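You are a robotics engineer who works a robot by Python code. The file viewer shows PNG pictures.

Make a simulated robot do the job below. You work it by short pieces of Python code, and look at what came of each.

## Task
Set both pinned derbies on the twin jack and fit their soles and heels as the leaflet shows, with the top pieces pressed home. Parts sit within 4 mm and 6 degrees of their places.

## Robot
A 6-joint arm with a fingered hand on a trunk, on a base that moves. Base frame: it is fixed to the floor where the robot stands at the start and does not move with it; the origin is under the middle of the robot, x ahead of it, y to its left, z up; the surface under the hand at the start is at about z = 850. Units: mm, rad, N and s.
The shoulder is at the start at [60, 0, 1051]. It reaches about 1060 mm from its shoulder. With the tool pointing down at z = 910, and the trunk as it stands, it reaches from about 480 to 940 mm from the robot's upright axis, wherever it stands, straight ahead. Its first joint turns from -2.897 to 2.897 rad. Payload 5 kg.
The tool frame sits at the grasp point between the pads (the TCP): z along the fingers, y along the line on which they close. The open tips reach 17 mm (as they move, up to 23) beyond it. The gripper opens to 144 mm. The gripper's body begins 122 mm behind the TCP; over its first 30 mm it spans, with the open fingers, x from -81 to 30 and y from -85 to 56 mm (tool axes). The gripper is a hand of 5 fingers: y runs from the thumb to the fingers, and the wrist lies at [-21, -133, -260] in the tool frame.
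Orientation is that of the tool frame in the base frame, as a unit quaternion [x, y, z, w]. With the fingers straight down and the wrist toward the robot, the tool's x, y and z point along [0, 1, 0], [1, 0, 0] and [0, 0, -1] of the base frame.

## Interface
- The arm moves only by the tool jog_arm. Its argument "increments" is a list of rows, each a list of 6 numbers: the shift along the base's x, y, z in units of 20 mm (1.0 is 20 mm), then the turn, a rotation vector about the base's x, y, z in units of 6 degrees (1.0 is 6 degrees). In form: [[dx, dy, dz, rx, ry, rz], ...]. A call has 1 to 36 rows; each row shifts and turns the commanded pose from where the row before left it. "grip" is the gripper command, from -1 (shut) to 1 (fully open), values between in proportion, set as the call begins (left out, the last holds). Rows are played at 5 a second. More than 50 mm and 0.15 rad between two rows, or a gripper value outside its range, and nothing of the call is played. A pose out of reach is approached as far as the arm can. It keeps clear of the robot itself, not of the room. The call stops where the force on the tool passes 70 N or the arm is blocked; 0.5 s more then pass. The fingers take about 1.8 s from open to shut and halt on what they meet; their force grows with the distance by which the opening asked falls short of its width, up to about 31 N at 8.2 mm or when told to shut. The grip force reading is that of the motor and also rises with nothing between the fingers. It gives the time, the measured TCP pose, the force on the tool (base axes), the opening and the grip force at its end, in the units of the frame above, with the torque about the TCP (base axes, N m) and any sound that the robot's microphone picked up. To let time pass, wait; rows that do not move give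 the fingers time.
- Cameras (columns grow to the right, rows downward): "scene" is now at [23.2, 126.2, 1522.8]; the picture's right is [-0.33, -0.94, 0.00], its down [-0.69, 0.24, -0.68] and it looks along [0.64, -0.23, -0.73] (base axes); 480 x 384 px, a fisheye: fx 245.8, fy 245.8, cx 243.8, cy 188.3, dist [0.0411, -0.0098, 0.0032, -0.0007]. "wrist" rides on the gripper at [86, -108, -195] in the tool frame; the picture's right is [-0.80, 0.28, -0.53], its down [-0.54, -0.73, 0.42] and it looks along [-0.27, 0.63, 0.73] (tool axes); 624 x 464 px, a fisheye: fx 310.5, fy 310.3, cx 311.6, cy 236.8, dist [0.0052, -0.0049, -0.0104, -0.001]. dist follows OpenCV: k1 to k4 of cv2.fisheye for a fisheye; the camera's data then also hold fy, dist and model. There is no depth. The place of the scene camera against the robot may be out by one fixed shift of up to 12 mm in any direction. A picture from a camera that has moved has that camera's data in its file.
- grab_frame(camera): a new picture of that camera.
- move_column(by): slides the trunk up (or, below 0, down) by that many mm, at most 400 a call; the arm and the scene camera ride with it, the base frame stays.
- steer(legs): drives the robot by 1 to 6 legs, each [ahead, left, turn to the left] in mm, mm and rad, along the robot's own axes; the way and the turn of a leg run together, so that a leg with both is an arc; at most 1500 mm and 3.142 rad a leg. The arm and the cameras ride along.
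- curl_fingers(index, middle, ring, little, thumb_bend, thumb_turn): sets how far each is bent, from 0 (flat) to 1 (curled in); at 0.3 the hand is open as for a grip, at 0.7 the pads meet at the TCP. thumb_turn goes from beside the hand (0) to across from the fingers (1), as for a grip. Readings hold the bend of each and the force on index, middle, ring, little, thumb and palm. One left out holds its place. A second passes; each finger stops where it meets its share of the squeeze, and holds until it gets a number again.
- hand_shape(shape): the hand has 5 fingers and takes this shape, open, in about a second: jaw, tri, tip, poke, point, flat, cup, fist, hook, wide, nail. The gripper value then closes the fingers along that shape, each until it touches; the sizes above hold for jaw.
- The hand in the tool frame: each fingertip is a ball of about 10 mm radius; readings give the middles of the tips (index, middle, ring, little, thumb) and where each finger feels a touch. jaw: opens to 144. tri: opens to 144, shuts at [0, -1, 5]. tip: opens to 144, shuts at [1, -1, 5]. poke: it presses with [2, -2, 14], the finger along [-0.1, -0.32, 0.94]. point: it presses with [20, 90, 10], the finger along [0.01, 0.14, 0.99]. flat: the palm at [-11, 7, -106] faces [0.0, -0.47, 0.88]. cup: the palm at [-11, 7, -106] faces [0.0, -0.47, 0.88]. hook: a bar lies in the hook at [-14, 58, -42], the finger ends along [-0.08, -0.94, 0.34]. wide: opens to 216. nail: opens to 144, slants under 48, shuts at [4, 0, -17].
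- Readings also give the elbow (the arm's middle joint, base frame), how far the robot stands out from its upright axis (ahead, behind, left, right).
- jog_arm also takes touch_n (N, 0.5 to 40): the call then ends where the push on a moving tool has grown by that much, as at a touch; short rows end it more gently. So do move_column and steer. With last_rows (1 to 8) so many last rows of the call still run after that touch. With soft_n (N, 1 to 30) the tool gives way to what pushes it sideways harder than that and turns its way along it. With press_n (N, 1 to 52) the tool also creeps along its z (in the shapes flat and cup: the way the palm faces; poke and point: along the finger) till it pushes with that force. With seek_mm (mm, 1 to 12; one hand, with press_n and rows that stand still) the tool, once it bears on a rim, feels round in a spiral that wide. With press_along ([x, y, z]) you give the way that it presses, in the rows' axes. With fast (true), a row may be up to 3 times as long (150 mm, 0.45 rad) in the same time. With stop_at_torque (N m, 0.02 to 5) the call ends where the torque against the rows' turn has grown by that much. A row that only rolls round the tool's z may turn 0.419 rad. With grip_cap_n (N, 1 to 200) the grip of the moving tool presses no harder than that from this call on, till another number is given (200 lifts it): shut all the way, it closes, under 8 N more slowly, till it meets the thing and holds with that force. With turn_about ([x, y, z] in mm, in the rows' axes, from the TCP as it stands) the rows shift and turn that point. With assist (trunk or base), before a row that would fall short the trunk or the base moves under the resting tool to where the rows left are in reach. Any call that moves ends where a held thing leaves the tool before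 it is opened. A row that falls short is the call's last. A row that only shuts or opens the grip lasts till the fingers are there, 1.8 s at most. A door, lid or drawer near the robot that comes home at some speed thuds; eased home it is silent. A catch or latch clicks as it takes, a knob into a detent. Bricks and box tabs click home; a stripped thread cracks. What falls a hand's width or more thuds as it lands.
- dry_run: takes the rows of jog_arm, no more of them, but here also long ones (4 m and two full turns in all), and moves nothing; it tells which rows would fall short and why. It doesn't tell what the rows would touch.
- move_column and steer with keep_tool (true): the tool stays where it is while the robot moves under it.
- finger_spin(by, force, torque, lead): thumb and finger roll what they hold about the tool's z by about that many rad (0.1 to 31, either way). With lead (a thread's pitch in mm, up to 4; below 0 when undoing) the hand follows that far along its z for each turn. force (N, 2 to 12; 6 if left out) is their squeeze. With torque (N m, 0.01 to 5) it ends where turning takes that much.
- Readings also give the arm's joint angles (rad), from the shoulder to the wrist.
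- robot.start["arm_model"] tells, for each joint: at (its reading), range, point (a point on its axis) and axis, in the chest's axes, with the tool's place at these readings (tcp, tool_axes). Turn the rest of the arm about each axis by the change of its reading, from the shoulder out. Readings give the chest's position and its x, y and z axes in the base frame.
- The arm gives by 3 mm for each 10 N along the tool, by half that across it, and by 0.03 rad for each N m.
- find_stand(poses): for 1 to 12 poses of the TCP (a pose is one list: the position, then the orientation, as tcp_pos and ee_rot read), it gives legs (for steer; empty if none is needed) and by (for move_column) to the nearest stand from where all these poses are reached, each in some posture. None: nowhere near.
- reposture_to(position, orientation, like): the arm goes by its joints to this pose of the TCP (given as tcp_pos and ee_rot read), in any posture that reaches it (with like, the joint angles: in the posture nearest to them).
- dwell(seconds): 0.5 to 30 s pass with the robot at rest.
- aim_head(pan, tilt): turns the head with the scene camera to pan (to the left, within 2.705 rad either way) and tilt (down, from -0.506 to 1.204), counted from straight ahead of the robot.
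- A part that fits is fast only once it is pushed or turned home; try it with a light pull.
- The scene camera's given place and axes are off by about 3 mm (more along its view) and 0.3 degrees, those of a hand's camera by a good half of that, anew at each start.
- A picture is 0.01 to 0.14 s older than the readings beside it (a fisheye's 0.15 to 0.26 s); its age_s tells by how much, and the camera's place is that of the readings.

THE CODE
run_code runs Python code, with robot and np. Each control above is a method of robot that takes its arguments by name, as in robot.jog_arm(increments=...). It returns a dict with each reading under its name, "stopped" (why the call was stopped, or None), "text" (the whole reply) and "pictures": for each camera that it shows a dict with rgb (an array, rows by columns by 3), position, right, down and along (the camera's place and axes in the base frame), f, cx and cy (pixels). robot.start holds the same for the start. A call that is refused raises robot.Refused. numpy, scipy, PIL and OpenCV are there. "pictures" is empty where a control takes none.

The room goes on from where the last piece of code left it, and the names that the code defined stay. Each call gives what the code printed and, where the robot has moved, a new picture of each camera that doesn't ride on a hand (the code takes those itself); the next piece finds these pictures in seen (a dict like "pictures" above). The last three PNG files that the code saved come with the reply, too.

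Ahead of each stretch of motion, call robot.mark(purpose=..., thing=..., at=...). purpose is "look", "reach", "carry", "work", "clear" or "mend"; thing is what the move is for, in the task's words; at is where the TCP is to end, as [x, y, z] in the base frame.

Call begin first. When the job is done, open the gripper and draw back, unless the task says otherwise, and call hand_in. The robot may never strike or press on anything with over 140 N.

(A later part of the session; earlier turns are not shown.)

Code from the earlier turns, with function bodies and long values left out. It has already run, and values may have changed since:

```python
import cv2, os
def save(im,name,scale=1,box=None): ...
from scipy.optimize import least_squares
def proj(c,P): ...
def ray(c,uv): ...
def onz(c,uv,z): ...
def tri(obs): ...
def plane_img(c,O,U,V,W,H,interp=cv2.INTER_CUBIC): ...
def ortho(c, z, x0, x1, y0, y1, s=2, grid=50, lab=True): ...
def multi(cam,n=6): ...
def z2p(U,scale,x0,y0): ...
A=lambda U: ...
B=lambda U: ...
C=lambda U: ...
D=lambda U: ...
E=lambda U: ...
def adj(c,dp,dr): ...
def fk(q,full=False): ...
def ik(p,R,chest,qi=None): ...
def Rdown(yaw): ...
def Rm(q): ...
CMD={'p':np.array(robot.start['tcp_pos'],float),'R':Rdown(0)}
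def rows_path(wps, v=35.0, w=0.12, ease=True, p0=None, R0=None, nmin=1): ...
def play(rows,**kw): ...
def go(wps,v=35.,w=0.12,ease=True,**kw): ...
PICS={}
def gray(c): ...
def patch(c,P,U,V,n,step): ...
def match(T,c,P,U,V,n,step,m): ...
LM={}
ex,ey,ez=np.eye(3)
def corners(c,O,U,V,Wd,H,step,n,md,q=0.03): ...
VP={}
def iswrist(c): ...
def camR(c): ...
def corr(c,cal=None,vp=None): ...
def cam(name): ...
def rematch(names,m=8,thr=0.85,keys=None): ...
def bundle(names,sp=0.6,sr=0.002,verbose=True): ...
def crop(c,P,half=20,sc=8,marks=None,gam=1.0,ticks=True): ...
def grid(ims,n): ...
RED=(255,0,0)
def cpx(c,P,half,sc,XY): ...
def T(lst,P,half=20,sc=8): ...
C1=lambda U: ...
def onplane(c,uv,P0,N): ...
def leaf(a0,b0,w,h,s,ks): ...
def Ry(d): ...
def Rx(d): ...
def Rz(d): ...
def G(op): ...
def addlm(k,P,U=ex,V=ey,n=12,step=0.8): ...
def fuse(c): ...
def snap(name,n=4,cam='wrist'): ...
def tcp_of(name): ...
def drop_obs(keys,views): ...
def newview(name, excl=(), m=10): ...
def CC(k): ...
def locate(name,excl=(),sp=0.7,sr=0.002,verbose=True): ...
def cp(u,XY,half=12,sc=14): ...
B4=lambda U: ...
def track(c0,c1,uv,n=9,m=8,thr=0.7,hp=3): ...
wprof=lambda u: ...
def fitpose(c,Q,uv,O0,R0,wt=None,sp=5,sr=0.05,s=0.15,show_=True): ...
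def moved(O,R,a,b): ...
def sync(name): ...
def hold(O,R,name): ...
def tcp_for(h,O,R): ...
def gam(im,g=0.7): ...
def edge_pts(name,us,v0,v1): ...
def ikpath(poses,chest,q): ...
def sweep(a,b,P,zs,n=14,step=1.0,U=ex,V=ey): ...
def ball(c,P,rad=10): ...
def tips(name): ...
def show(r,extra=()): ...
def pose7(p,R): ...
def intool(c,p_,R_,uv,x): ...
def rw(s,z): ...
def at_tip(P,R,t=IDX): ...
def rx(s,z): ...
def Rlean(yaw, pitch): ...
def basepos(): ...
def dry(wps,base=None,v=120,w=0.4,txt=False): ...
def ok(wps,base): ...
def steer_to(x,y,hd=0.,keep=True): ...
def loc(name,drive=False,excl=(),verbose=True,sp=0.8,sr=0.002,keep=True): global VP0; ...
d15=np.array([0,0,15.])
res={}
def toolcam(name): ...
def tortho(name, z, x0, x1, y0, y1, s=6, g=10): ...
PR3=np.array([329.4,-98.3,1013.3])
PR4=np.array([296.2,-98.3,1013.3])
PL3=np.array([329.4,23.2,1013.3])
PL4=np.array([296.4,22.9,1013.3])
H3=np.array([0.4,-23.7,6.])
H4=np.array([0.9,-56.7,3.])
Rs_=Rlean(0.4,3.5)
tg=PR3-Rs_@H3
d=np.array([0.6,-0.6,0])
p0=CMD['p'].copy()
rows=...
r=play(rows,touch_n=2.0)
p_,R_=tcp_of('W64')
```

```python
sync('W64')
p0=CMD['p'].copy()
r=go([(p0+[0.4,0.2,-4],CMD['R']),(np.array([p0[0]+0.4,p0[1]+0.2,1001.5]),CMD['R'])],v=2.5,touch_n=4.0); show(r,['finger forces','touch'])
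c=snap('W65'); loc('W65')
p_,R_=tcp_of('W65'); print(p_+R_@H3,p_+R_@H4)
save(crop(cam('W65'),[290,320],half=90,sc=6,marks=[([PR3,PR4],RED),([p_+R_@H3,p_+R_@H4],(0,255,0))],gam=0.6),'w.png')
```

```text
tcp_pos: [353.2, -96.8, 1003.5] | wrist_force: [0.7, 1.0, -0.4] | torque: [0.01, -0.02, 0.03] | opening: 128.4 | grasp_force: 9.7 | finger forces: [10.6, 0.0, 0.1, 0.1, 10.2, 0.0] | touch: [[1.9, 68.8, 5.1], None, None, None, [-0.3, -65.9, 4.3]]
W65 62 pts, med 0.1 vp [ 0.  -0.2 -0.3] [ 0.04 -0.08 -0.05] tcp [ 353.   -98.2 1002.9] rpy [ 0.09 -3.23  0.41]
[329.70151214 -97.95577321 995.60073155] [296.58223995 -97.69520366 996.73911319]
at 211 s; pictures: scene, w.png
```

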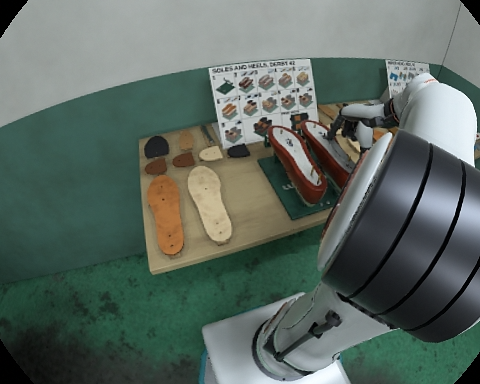

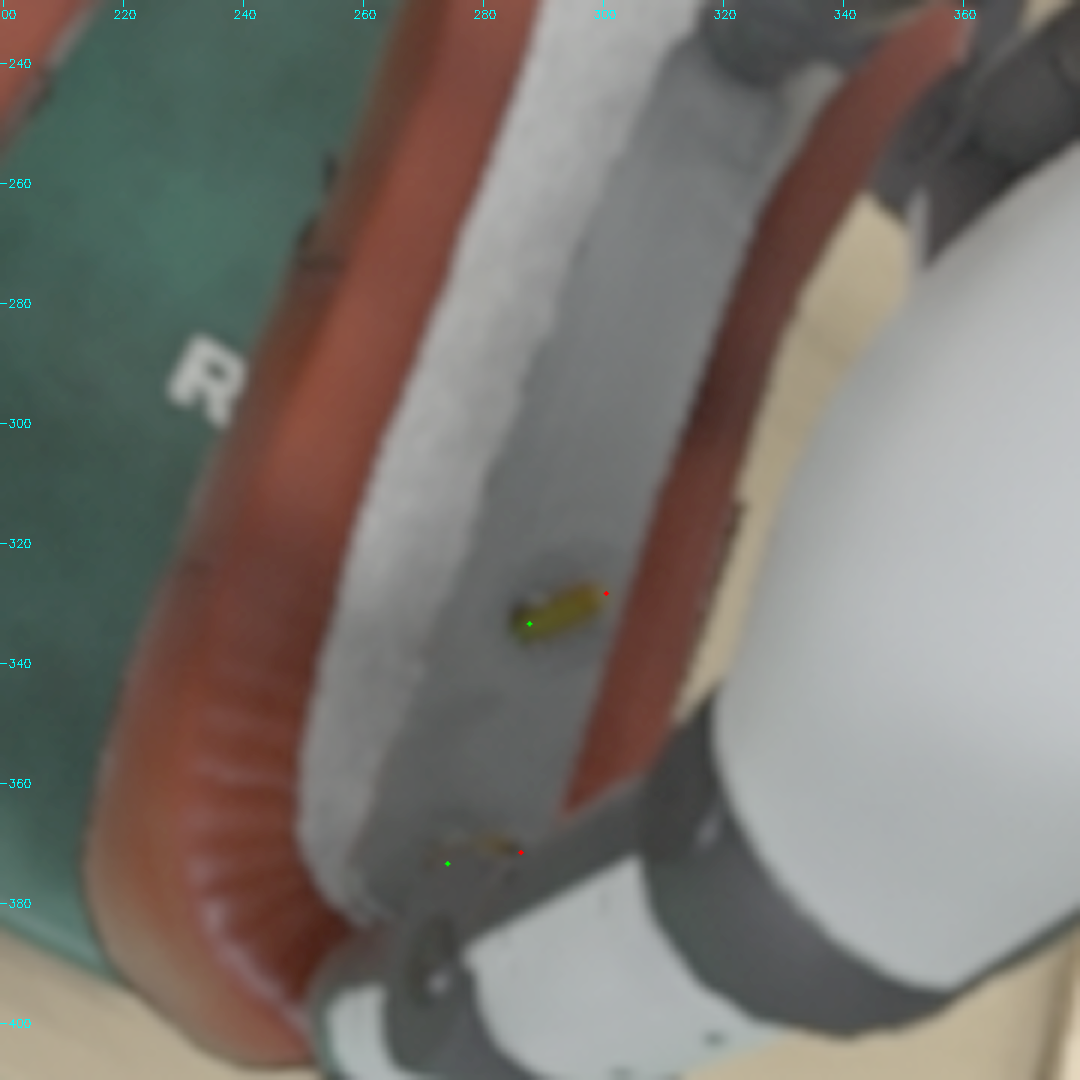

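```python
r=go([(CMD['p']+[0,0,-2.5],CMD['R'])],v=2.5,touch_n=4.0); show(r)
robot.mark(purpose='clear',thing='right shank',at=[380,-80,1050])
r=play(np.zeros((2,6)),grip=1.0); show(r,['finger forces'])
r=go([(CMD['p']+[0,0,34],CMD['R']),(np.array([385,-70,1052.]),Rlean(0,1))],v=15); show(r)
c=snap('W66'); loc('W66'); save(c,'w.png',1.8)
save(crop(cam('W66'),[350,-98,982],half=90,sc=6,gam=0.7),'o.png')
```

```text
tcp_pos: [355.0, -98.6, 999.9] | wrist_force: [0.0, -0.6, -0.7] | torque: [0.01, -0.02, 0.01] | opening: 128.4 | grasp_force: 9.9
tcp_pos: [354.9, -98.5, 1000.3] | wrist_force: [0.0, 0.2, 0.3] | torque: [-0.01, 0.0, 0.0] | opening: 136.2 | grasp_force: 0.1 | finger forces: [0.1, 0.1, 0.1, 0.1, 0.1, 0.1]
tcp_pos: [385.0, -69.5, 1054.4] | wrist_force: [-0.2, 0.2, -0.4] | torque: [-0.02, 0.0, 0.01] | opening: 136.2 | grasp_force: 0.0
W66 63 pts, med 0.07 vp [-0.6 -0.1 -0.7] [ 0.09 -0.09 -0.02] tcp [ 384.3  -70.4 1053.1] rpy [ 0.15 -1.   -0.25]
at 221 s; pictures: scene, w.png, o.png
```

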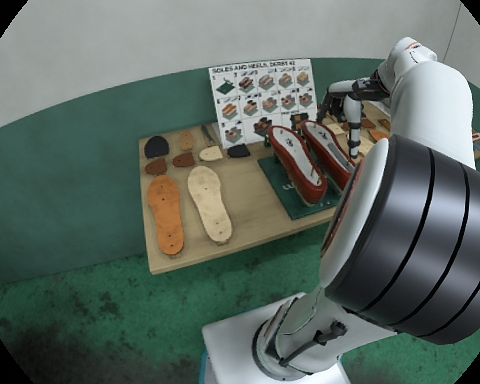

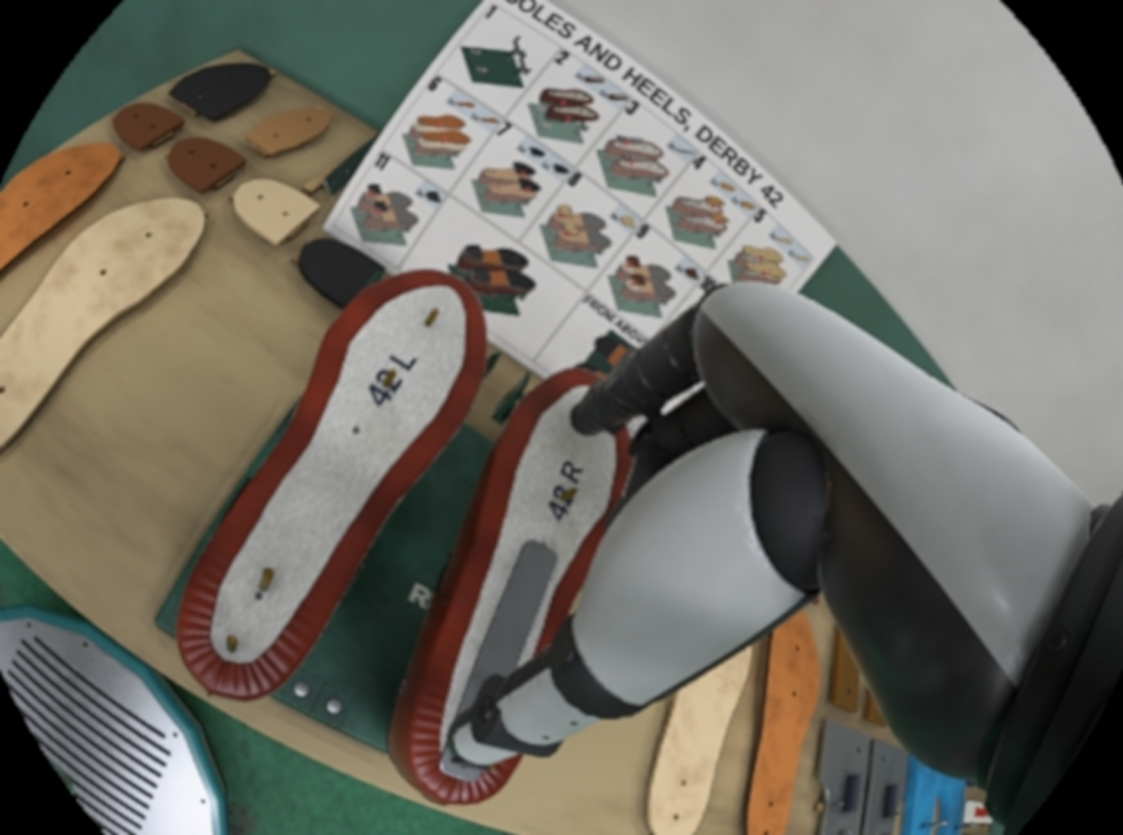

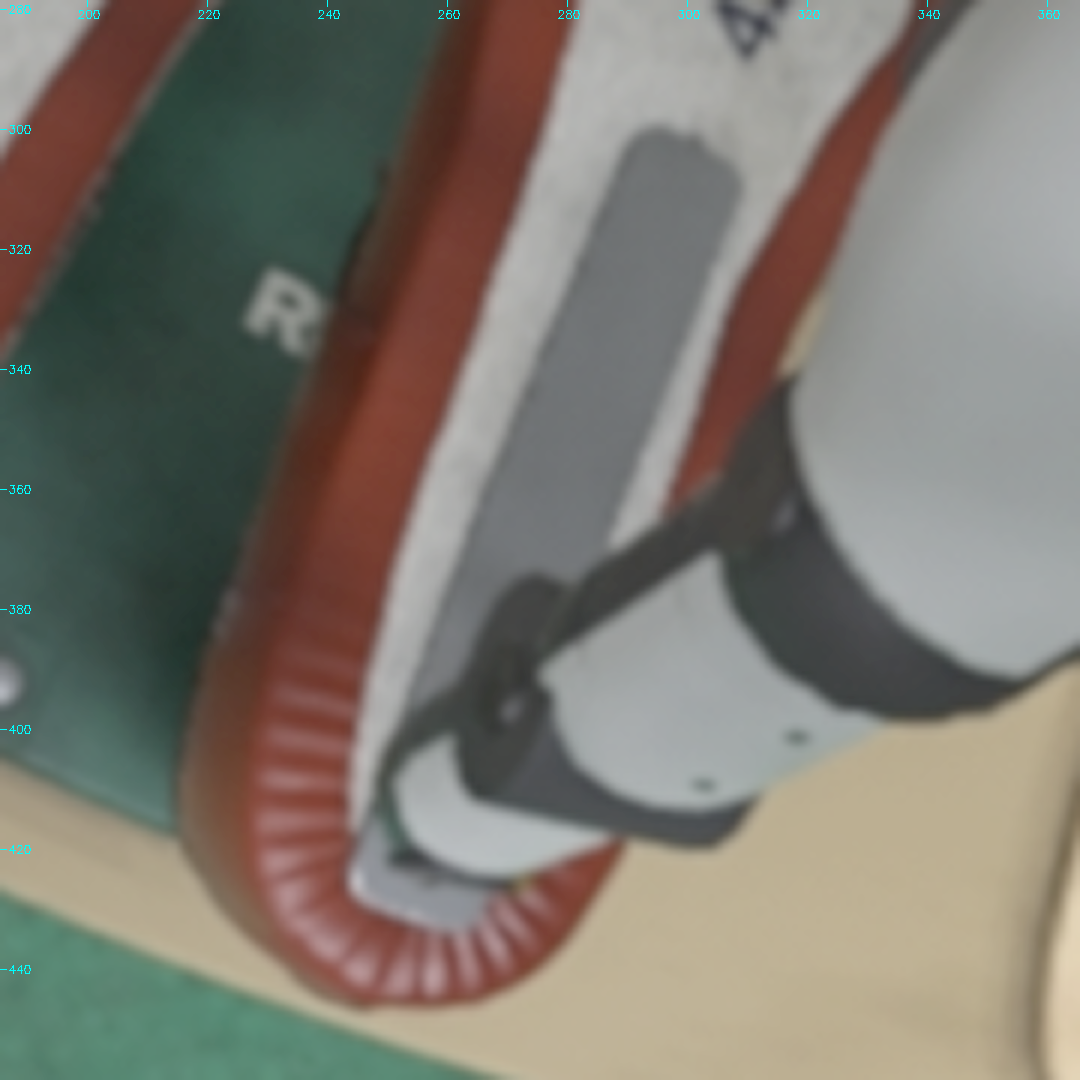

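```python
sync('W66')
robot.mark(purpose='reach',thing='left shank',at=[778,209,866])
r=go([(np.array([480,30,1055.]),Rdown(0)),(np.array([620,190,1010.]),Rdown(0))],v=40); show(r)
c=snap('W67'); loc('W67')
r=go([(np.array([700,235,935.]),Rx(-10)@Rdown(0))],v=25); show(r)
c=snap('W68'); loc('W68'); save(c,'w.png',1.8)
save(grid([crop(cam(k),[775,210,858],half=75,sc=6,gam=0.6) for k in('W67','W68')],2),'o.png')
```

```text
tcp_pos: [619.3, 188.2, 1009.0] | wrist_force: [-0.1, 0.3, -1.3] | torque: [-0.02, 0.01, 0.01] | opening: 136.2 | grasp_force: 0.1
W67 18 pts, med 0.35 vp [-0.   1.2  0.3] [ 0.07 -0.03  0.14] tcp [ 619.3  189.6 1009.4] rpy [-0.05  0.04  0.18]
tcp_pos: [701.9, 233.8, 935.9] | wrist_force: [-0.2, -1.0, -0.8] | torque: [0.0, -0.02, -0.01] | opening: 136.2 | grasp_force: 0.0
W68 11 pts, med 0.14 vp [ 0.1  1.4 -0.3] [0.04 0.03 0.01] tcp [700.7 234.5 935. ] rpy [-10.06   0.19   0.11]
at 231 s; pictures: scene, w.png, o.png
```

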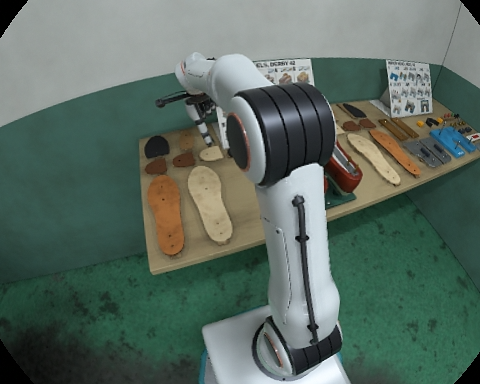

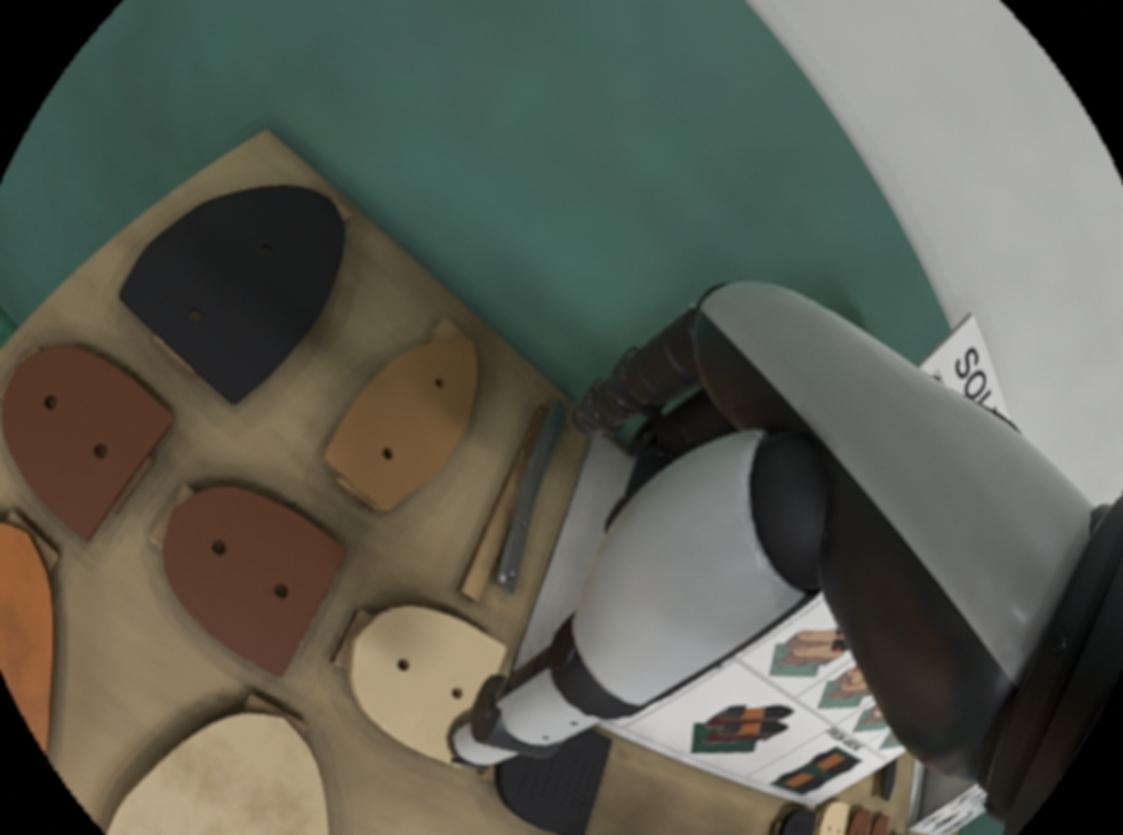

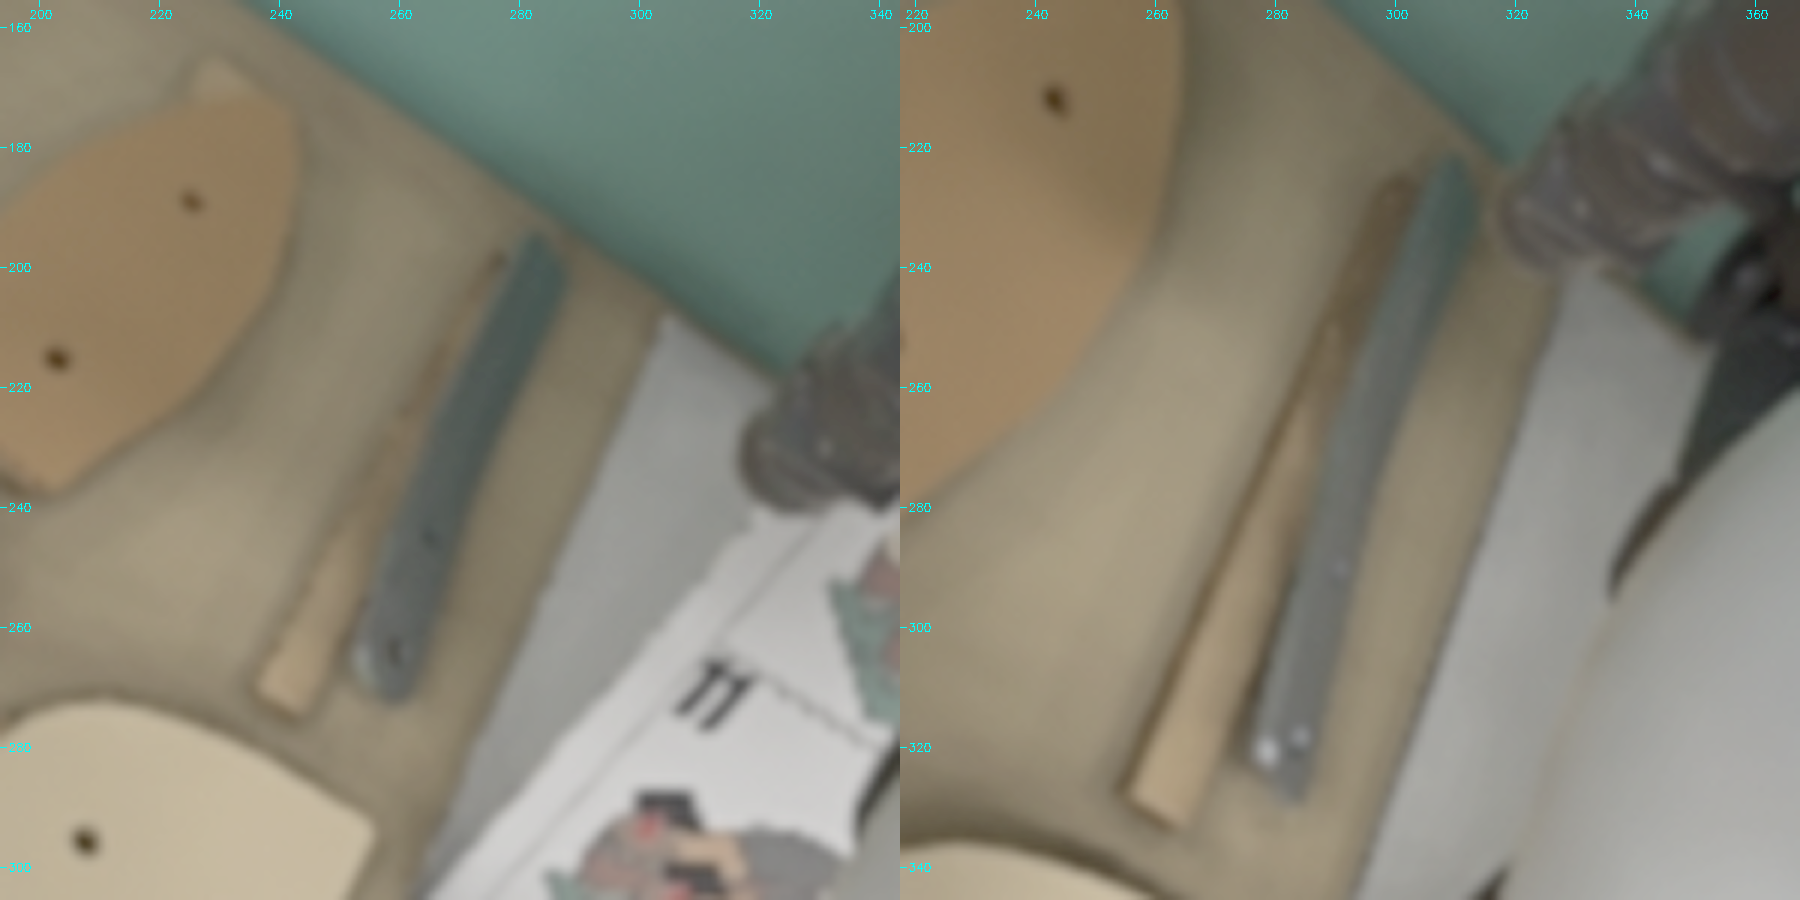

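```python
def holec(c,P,r=7,step=0.35,N=None):
    # centre of the patch that differs from the surrounding surface; returns pixel, contrast, diameter
    P=np.array(P,float)
    for it in range(3):
        n=int(r/step); a=(np.arange(2*n+1)-n)*step
        Q_=P+a[None,:,None]*ex+a[:,None,None]*ey
        uv=proj(c,Q_).astype(np.float32)
        if uv.min()<1 or uv[...,0].max()>c['rgb'].shape[1]-2 or uv[...,1].max()>c['rgb'].shape[0]-2: return None
        if 'mask' in c and c['mask'][int(uv[n,n,1]),int(uv[n,n,0])]: return None
        I=cv2.remap(c['rgb'].astype(np.float32),uv[...,0],uv[...,1],cv2.INTER_CUBIC)
        rr=np.hypot(a[None],a[:,None]); bg=np.median(I[(rr>r*0.75)&(rr<r)],0)
        d=np.linalg.norm(I-bg,axis=2)*(rr<r); mx=d.max()
        m=(d>0.4*mx).astype(np.uint8); nl,lab=cv2.connectedComponents(m); l=lab[np.unravel_index(d.argmax(),d.shape)]
        wgt=(lab==l)*np.minimum(d-0.4*mx,0.25*mx)
        P=(Q_*wgt[...,None]).sum((0,1))/wgt.sum(); dia=2*np.sqrt((lab==l).sum()/np.pi)*step
    return proj(c,P),mx,dia
c=cam('W68')
px={'Lc4':(403,664),'Lc3':(457,693),'Lb4':(219,548),'Lb3':(281,591),'Lbb4':(50,402),'Lbb3':(100,451),'Lf2':(388,454),'Lf1':(439,383),'Lh2':(195,314),'Lh1':(266,247)}
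views=['W60','W61','W62','W66','W67','W68']
for k,xy in px.items():
    P=onz(c,z2p(np.array(xy),1.8,0,0),865)
    ob=[]
    for v in views:
        o=holec(cam(v),P,r=8)
        if o and o[2]<8.5 and o[1]>8: ob.append((v,o[0]))
    Q_,e=tri([(cam(v),u) for v,u in ob])
    print(k,Q_.round(1),[(v,ee.tolist()) for (v,u),ee in zip(ob,e)])
    addlm(k,Q_); LM[k]['obs']={v:u for (v,u),ee in zip(ob,e) if np.abs(ee).max()<1.3}
```

```text
Lc4 [643.1 240.9 864.8] [('W60', [0.0, -0.1]), ('W61', [-0.0, -0.0]), ('W62', [-0.0, 0.1]), ('W66', [-0.0, -0.0]), ('W67', [0.2, 0.1]), ('W68', [-0.1, -0.0])]
Lc3 [642.9 207.8 864.8] [('W60', [0.1, -0.1]), ('W61', [-0.1, 0.0]), ('W62', [-0.2, 0.1]), ('W66', [0.0, 0.0]), ('W67', [0.2, -0.1]), ('W68', [-0.0, 0.0])]
Lb4 [643.1 341.5 864.9] [('W60', [0.0, -0.1]), ('W61', [0.0, -0.1]), ('W62', [-0.0, 0.1]), ('W66', [-0.1, 0.0]), ('W67', [0.3, 0.2]), ('W68', [-0.3, -0.2])]
Lb3 [643.1 308.3 865. ] [('W60', [0.1, -0.1]), ('W61', [0.1, 0.0]), ('W62', [-0.1, -0.1]), ('W66', [-0.0, -0.0]), ('W67', [0.1, 0.4]), ('W68', [-0.2, -0.2])]
Lbb4 [643.3 442.1 864.7] [('W61', [-0.1, 0.0]), ('W62', [0.1, -0.0]), ('W66', [-0.2, -0.0]), ('W67', [0.4, 0.1]), ('W68', [0.0, -0.2])]
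Lbb3 [643.4 409.2 864.4] [('W61', [-0.1, -0.0]), ('W62', [0.0, -0.0]), ('W66', [-0.1, -0.0]), ('W67', [0.5, 0.4]), ('W68', [-0.3, -0.5])]
Lf2 [731.8 297.1 865.2] [('W60', [-0.1, -0.3]), ('W61', [-0.1, 0.1]), ('W62', [0.0, 0.0]), ('W66', [-0.1, 0.2]), ('W67', [0.2, 0.0]), ('W68', [0.2, -0.2])]
Lf1 [788.1 293.3 865.3] [('W60', [0.0, -0.2]), ('W61', [0.1, -0.0]), ('W62', [-0.1, 0.2]), ('W66', [-0.3, 0.1]), ('W67', [0.3, -0.0]), ('W68', [0.2, -0.1])]
Lh2 [726.5 419.4 860. ] [('W60', [-0.2, -0.1]), ('W61', [-0.0, 0.1]), ('W62', [0.4, -0.2]), ('W66', [-0.4, 0.3]), ('W67', [0.5, 0.7]), ('W68', [-0.0, -1.2])]
Lh1 [781.1 417.9 865.1] [('W60', [0.0, -0.4]), ('W62', [0.0, 0.1]), ('W67', [0.6, 0.5]), ('W68', [-0.9, -0.3])]
at 231 s; pictures: none, as the robot has not moved
```

```python
for k in ['h6','h7','h30','h31','h33','h34']: LM[k]['gone']=True; LM[k]['obs']={}
bundle(['W60','W61','W62','W63','W66','W67','W68'],sp=1.2,sr=0.003)
for k in px: print(k,LM[k]['P'].round(1),len(LM[k]['obs']),end='; ')
SS=np.array([0,20,43,60,73,103,135.5]); ST_=np.array([1.2,0.5,0,0.3,1.1,4.3,9.2])
def shk(s,v,top=True): return np.array([s,v,np.interp(s,SS,ST_)+(3.3 if top else 0)])
def shank_outline(top=True,hw=10.3):
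    pts=[shk(s,hw,top) for s in np.linspace(4,131.5,14)]+[shk(134.3,hw-1.2,top),shk(135.5,hw-4,top),shk(135.5,4-hw,top),shk(134.3,1.2-hw,top)]+[shk(s,-hw,top) for s in np.linspace(131.5,4,14)]+[shk(1.2,1.2-hw,top),shk(0,4-hw,top),shk(0,hw-4,top),shk(1.2,hw-1.2,top)]
    return np.array(pts+pts[:1])
def shpose(x): return np.array(x[:3]),Rz(x[5])@Ry(x[4])@Rx(x[3])
obs=[('W67',shk(10,0),(397,650)),('W67',shk(43,0),(430,538)),('W67',shk(1.2,9,True),(362,658)),('W67',shk(1.2,-9,True),(400,701)),('W67',shk(134.3,9),(538,237)),('W67',shk(134.3,-9),(565,273)),
     ('W68',shk(10,0),(1301,738)),('W68',shk(43,0),(1340,568)),('W68',shk(1.2,9),(1267,750)),('W68',shk(1.2,-9),(1298,798)),('W68',shk(134.3,9),(1455,157)),('W68',shk(134.3,-9),(1478,205))]
Pc=[775,210,858]
obs2=[(k,q,cpx(cam(k),Pc,75,6,xy)) for k,q,xy in obs]
OB=shank_outline(False)
def f(x):
    O,R_=shpose(x)
    e=np.concatenate([proj(cam(k),O+R_@q)-u for k,q,u in obs2])
    return np.r_[e,((O+OB@R_.T)[:,2].min()-849.4)*1.0]
s=least_squares(f,[712,205,856,32,0,3]); print(s.x.round(1),s.fun.round(1))
O,R_=shpose(s.x); print('ends',O+R_@(shk(0,0)-[0,0,1.65]),O+R_@(shk(135.5,0)-[0,0,1.65]))
def strip(x0,x1,y0,y1,z): return np.array([[x0,y0,z],[x1,y0,z],[x1,y1,z],[x0,y1,z],[x0,y0,z]])
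mk=[(O+shank_outline()@R_.T,RED,'l'),(O+OB@R_.T,(0,0,255),'l'),([O+R_@shk(10,0),O+R_@shk(43,0)],RED),(strip(693,838,213,225,856.5),(0,255,0),'l')]
save(grid([crop(cam(k),Pc,half=60,sc=8,gam=0.6,marks=mk) for k in('W67','W68')],2),'o.png')
print([ (k,np.round(PICS[k]['position'])) for k in PICS if k.startswith('W') and PICS[k]['position'][1]>100])
```

```text
{'wp': array([ 0.07, -0.14,  0.13]), 'wr': array([0.05, 0.07, 0.15]), 'sp': array([-0., -0., -0.]), 'sr': array([-0.,  0., -0.])}
W60 60 med 0.02 [-0.01  1.54 -0.56] [ 0.17  0.06 -0.08]
W61 67 med 0.02 [-0.27 -0.89 -0.12] [-0.04  0.04 -0.05]
W62 68 med 0.02 [ 0.07 -0.59  0.54] [-0.03 -0.14 -0.1 ]
W63 57 med 0.02 [0.73 0.15 1.24] [ 0.02 -0.05  0.04]
W66 66 med 0.02 [-0.54 -0.56 -0.38] [0.02 0.02 0.  ]
W67 18 med 0.08 [ 0.    0.14 -0.62] [-0.1  -0.06  0.07]
W68 17 med 0.03 [ 0.03  0.23 -0.08] [ 0.02  0.03 -0.01]
Lc4 [641.1 241.8 864.7] 6; Lc3 [640.9 208.7 864.6] 6; Lb4 [641.3 342.2 864.7] 6; Lb3 [641.3 309.1 864.8] 6; Lbb4 [641.7 442.9 864.3] 5; Lbb3 [641.7 409.8 864.3] 5; Lf2 [729.9 297.8 864.8] 6; Lf1 [786.3 293.8 864.8] 6; Lh2 [724.1 419.4 860.3] 6; Lh1 [779.4 418.3 864.8] 4; [708.8 203.2 858.3  33.1   3.2   6. ] [-0.4 -0.1 -0.  -0.7  0.3 -0.   0.9  0.9 -0.2 -0.9  0.4  1.4 -0.9 -1.1
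 -1.4 -0.5  0.4  0.9  0.7  0.3  0.4 -0.9 -0.1  0.9  0.2]
ends [709.08833633 201.63763384 860.64263944] [844.46246119 211.51282312 859.88306419]
[('W2', array([ 448.,  181., 1291.])), ('W3', array([ 587.,  275., 1137.])), ('W4', array([ 558.,  266., 1063.])), ('W5', array([ 557.,  267., 1062.])), ('W6', array([ 484.,  128., 1202.])), ('W7', array([ 470.,  130., 1155.])), ('W8', array([ 470.,  129., 1155.])), ('W9', array([ 506.,  118., 1242.])), ('W67', array([ 512.,  275., 1204.])), ('W68', array([ 593.,  352., 1113.]))]
at 231 s; pictures: o.png
```

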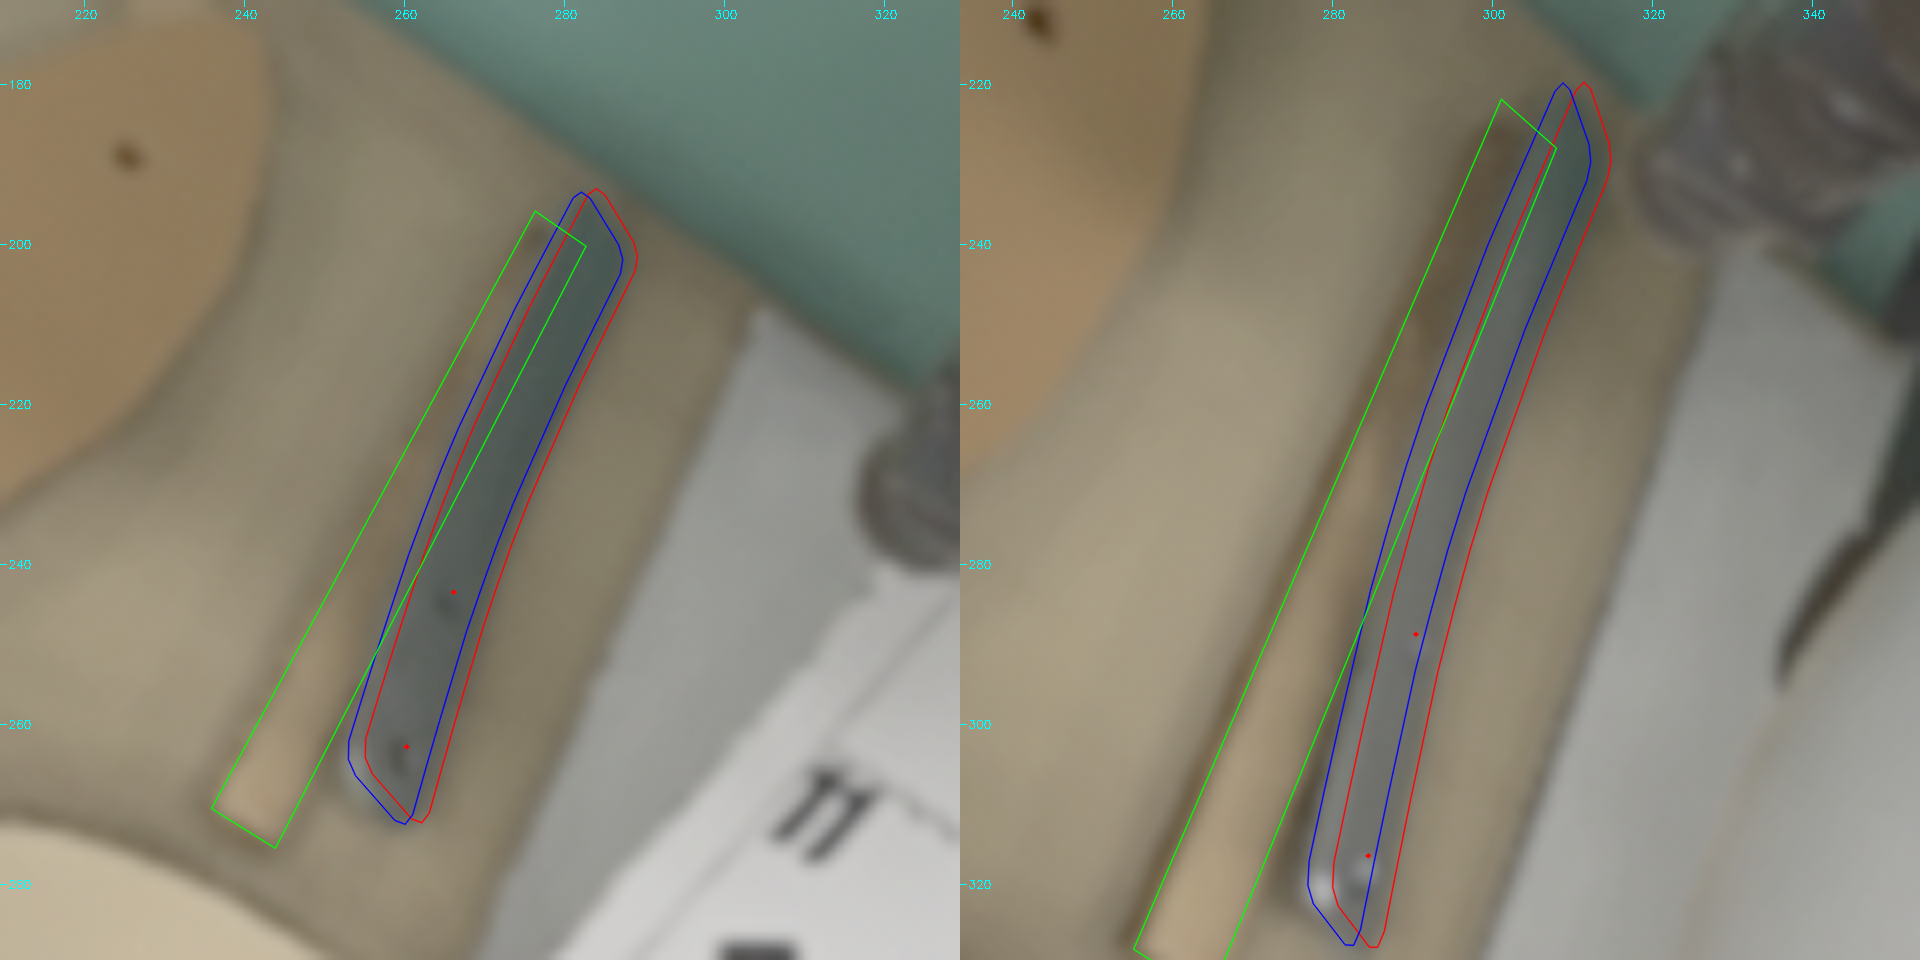

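```python
x0_=s.x.copy(); O,R_=shpose(x0_)
qs_=[shk(10,0),shk(43,0),shk(1.2,9),shk(1.2,-9),shk(134.3,9),shk(134.3,-9)]
obs2=[(k,q,proj(cam(k),O+R_@q)+np.array(d)) for k,d in (('W67',(-0.9,1.2)),('W68',(-0.9,1.3))) for q in qs_]
s=least_squares(f,x0_); print(s.x.round(1))
O,R_=shpose(s.x); SHL=(O,R_)
for v in (-6,0,3,6): print(v,'ends',(O+R_@(shk(0,v)-[0,0,1.65])).round(1),(O+R_@(shk(135.5,v)-[0,0,1.65])).round(1))
mk=[(O+shank_outline()@R_.T,RED,'l'),(O+OB@R_.T,(0,0,255),'l'),([O+R_@shk(10,0),O+R_@shk(43,0)],RED),(strip(691.5,835,213,225,856.5),(0,255,0),'l'),
    (np.array([[864,150,849.4],[864,300,849.4]]),(255,255,0),'l'),(np.array([[680,174,851],[864,174,851]]),(255,255,0),'l')]
save(grid([crop(cam(k),Pc,half=70,sc=7,gam=0.6,marks=mk) for k in('W67','W68')],2),'o.png')
save(gam(grid([ortho(cam('W68'),z,660,880,150,260,s=5,grid=10) for z in (849.4,856.5)],2),0.6),'w.png')
```

```text
[706.7 203.7 858.4  33.    3.6   5.9]
-6 ends [707.3 197.1 857.6] [842.7 206.6 855.8]
0 ends [707.  202.1 860.8] [842.4 211.6 859.1]
3 ends [706.9 204.7 862.5] [842.3 214.2 860.7]
6 ends [706.7 207.2 864.1] [842.1 216.7 862.3]
at 231 s; pictures: o.png, w.png
```

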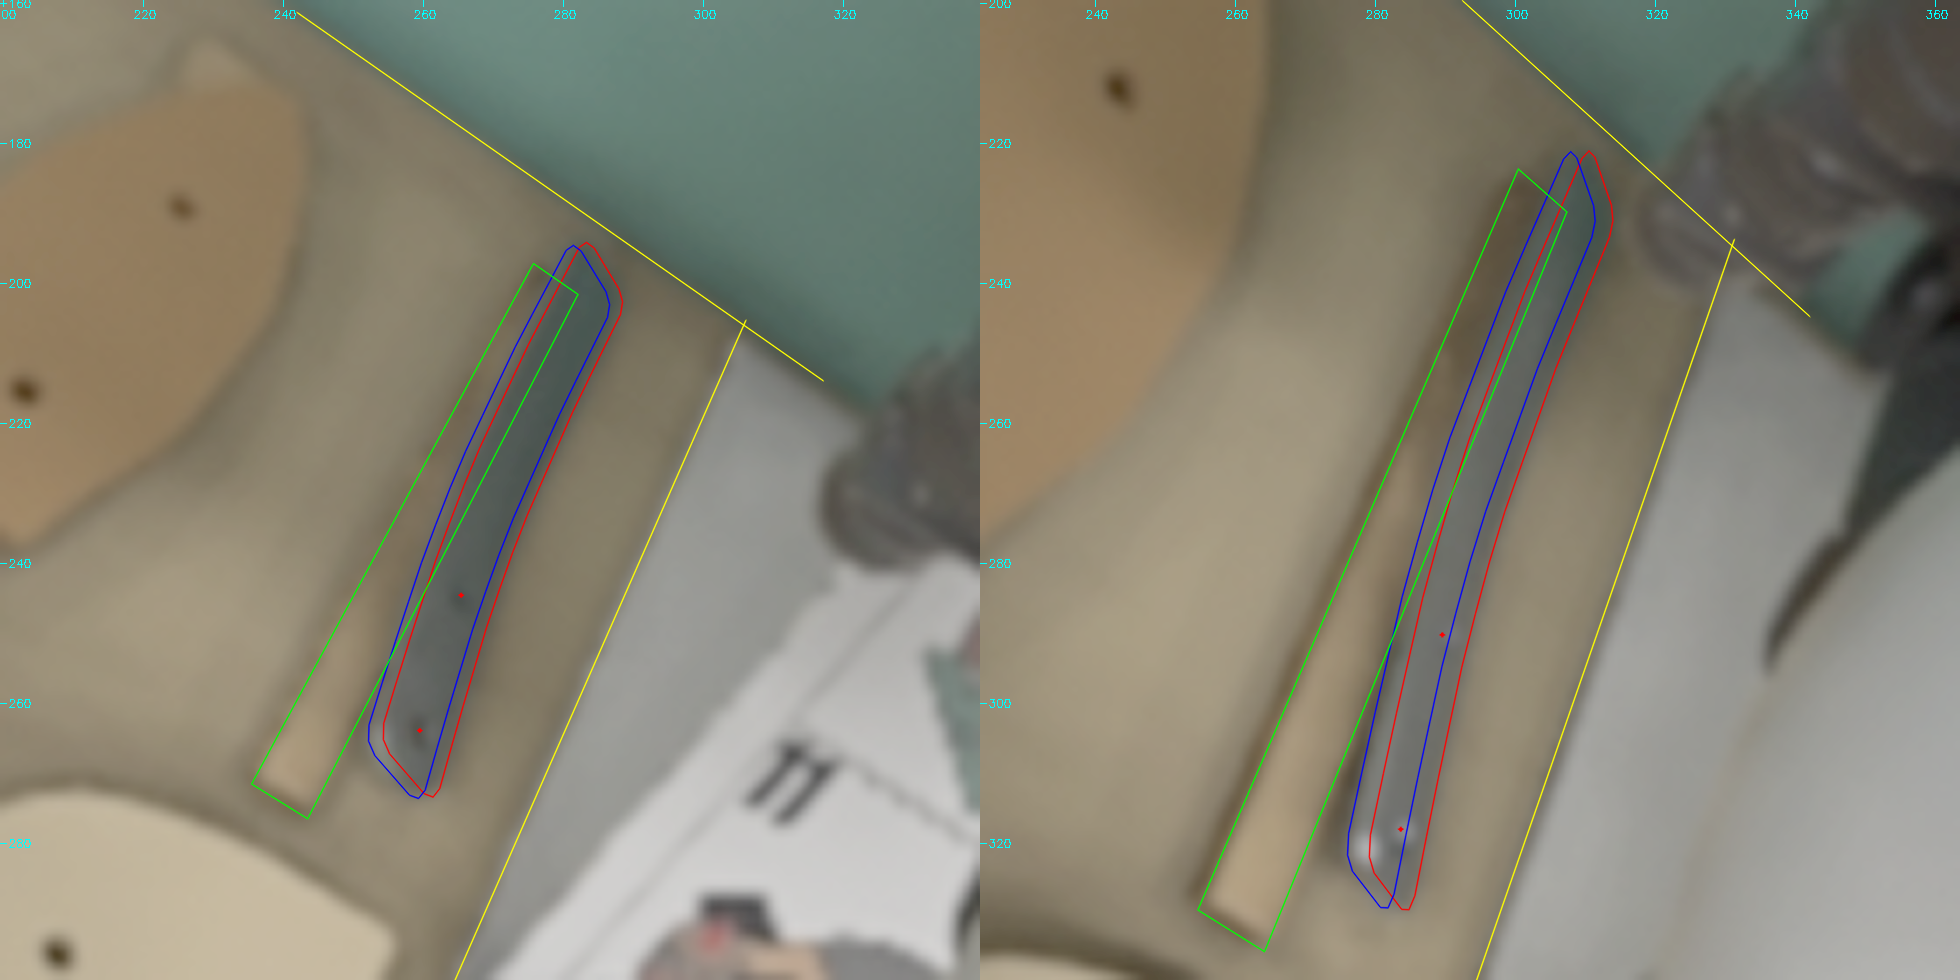

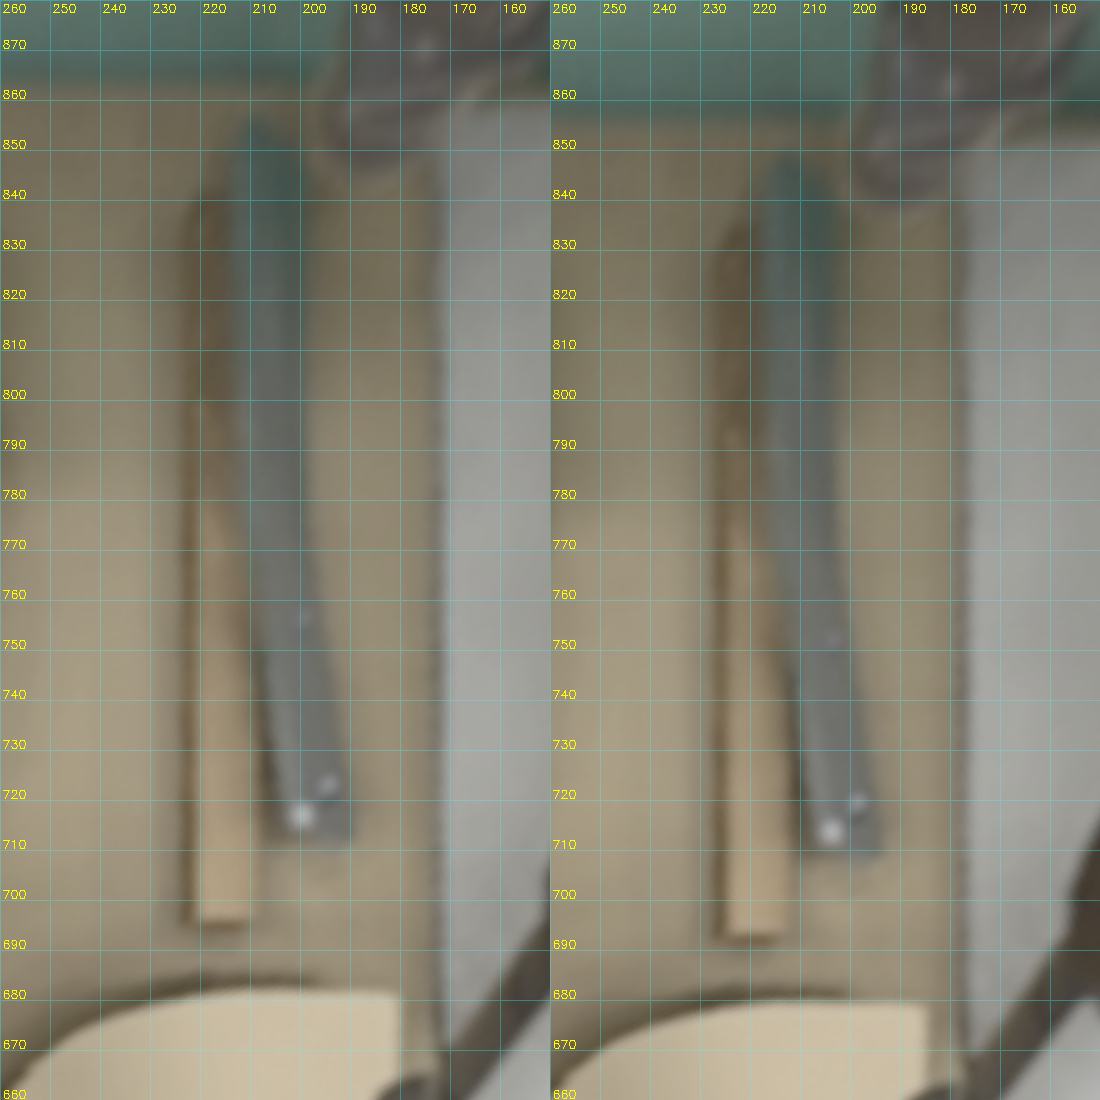

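```python
VP0=VP['W68'].copy(); VP0[3:5]=0
sync('W68')
IXo=np.array([0.3,80.7,4.0]); THo=np.array([0.2,-81.0,3.5])
RL=Rz(4)@Ry(0.6)@Rx(-25)@Rdown(0)
pgL,_=at_tip([852.3,213.0,859.8],RL,IXo); print(pgL,pgL+RL@THo)
pre=pgL+[-2.0,6,19]
print(dry([(pre,RL),(pgL,RL)]))
r=go([(np.array([745,226,908.]),Rz(3)@Rx(-23)@Rdown(0)),(pre,RL)],v=14,w=0.07,touch_n=5); show(r,['finger forces','fingertips'])
c=snap('W69'); loc('W69'); print(tips('W69').round(1)); save(c,'w.png',1.8)
O,R_=SHL
mk=[(O+shank_outline()@R_.T,RED,'l'),(O+OB@R_.T,(0,0,255),'l'),(strip(691.5,835,213,225,856.5),(0,255,0),'l'),(np.array([[863,150,849.4],[863,300,849.4]]),(255,255,0),'l')]
save(crop(cam('W69'),Pc,half=120,sc=5,gam=0.6,marks=mk),'o.png')
```

```text
[771.74123461 208.7888271  864.39688388] [690.99949474 201.84174294 861.98867605]
every row is in reach
tcp_pos: [768.6, 216.8, 882.1] | wrist_force: [-0.1, 0.6, 0.1] | torque: [0.0, -0.03, 0.0] | opening: 136.2 | grasp_force: 0.0 | finger forces: [0.1, 0.1, 0.0, 0.0, 0.0, 0.0] | fingertips: [[1.1, 80.2, 5.3], [-10.8, -5.1, -66.5], [-35.9, -9.9, -79.0], [-51.9, -10.7, -87.7], [-0.7, -83.3, 3.0]]
W69 17 pts, med 0.22 vp [ 1.  -0.5 -0.2] [ 0.01  0.09 -0.06] tcp [769.6 215.7 881.6] rpy [-24.94   0.66   3.9 ]
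[[849.6 219.9 875.4]
 [764.  233.6 946.5]
 [760.7 215.8 968.5]
 [760.8 205.  983.1]
 [686.6 208.1 880.1]]
at 239 s; pictures: scene, w.png, o.png
```

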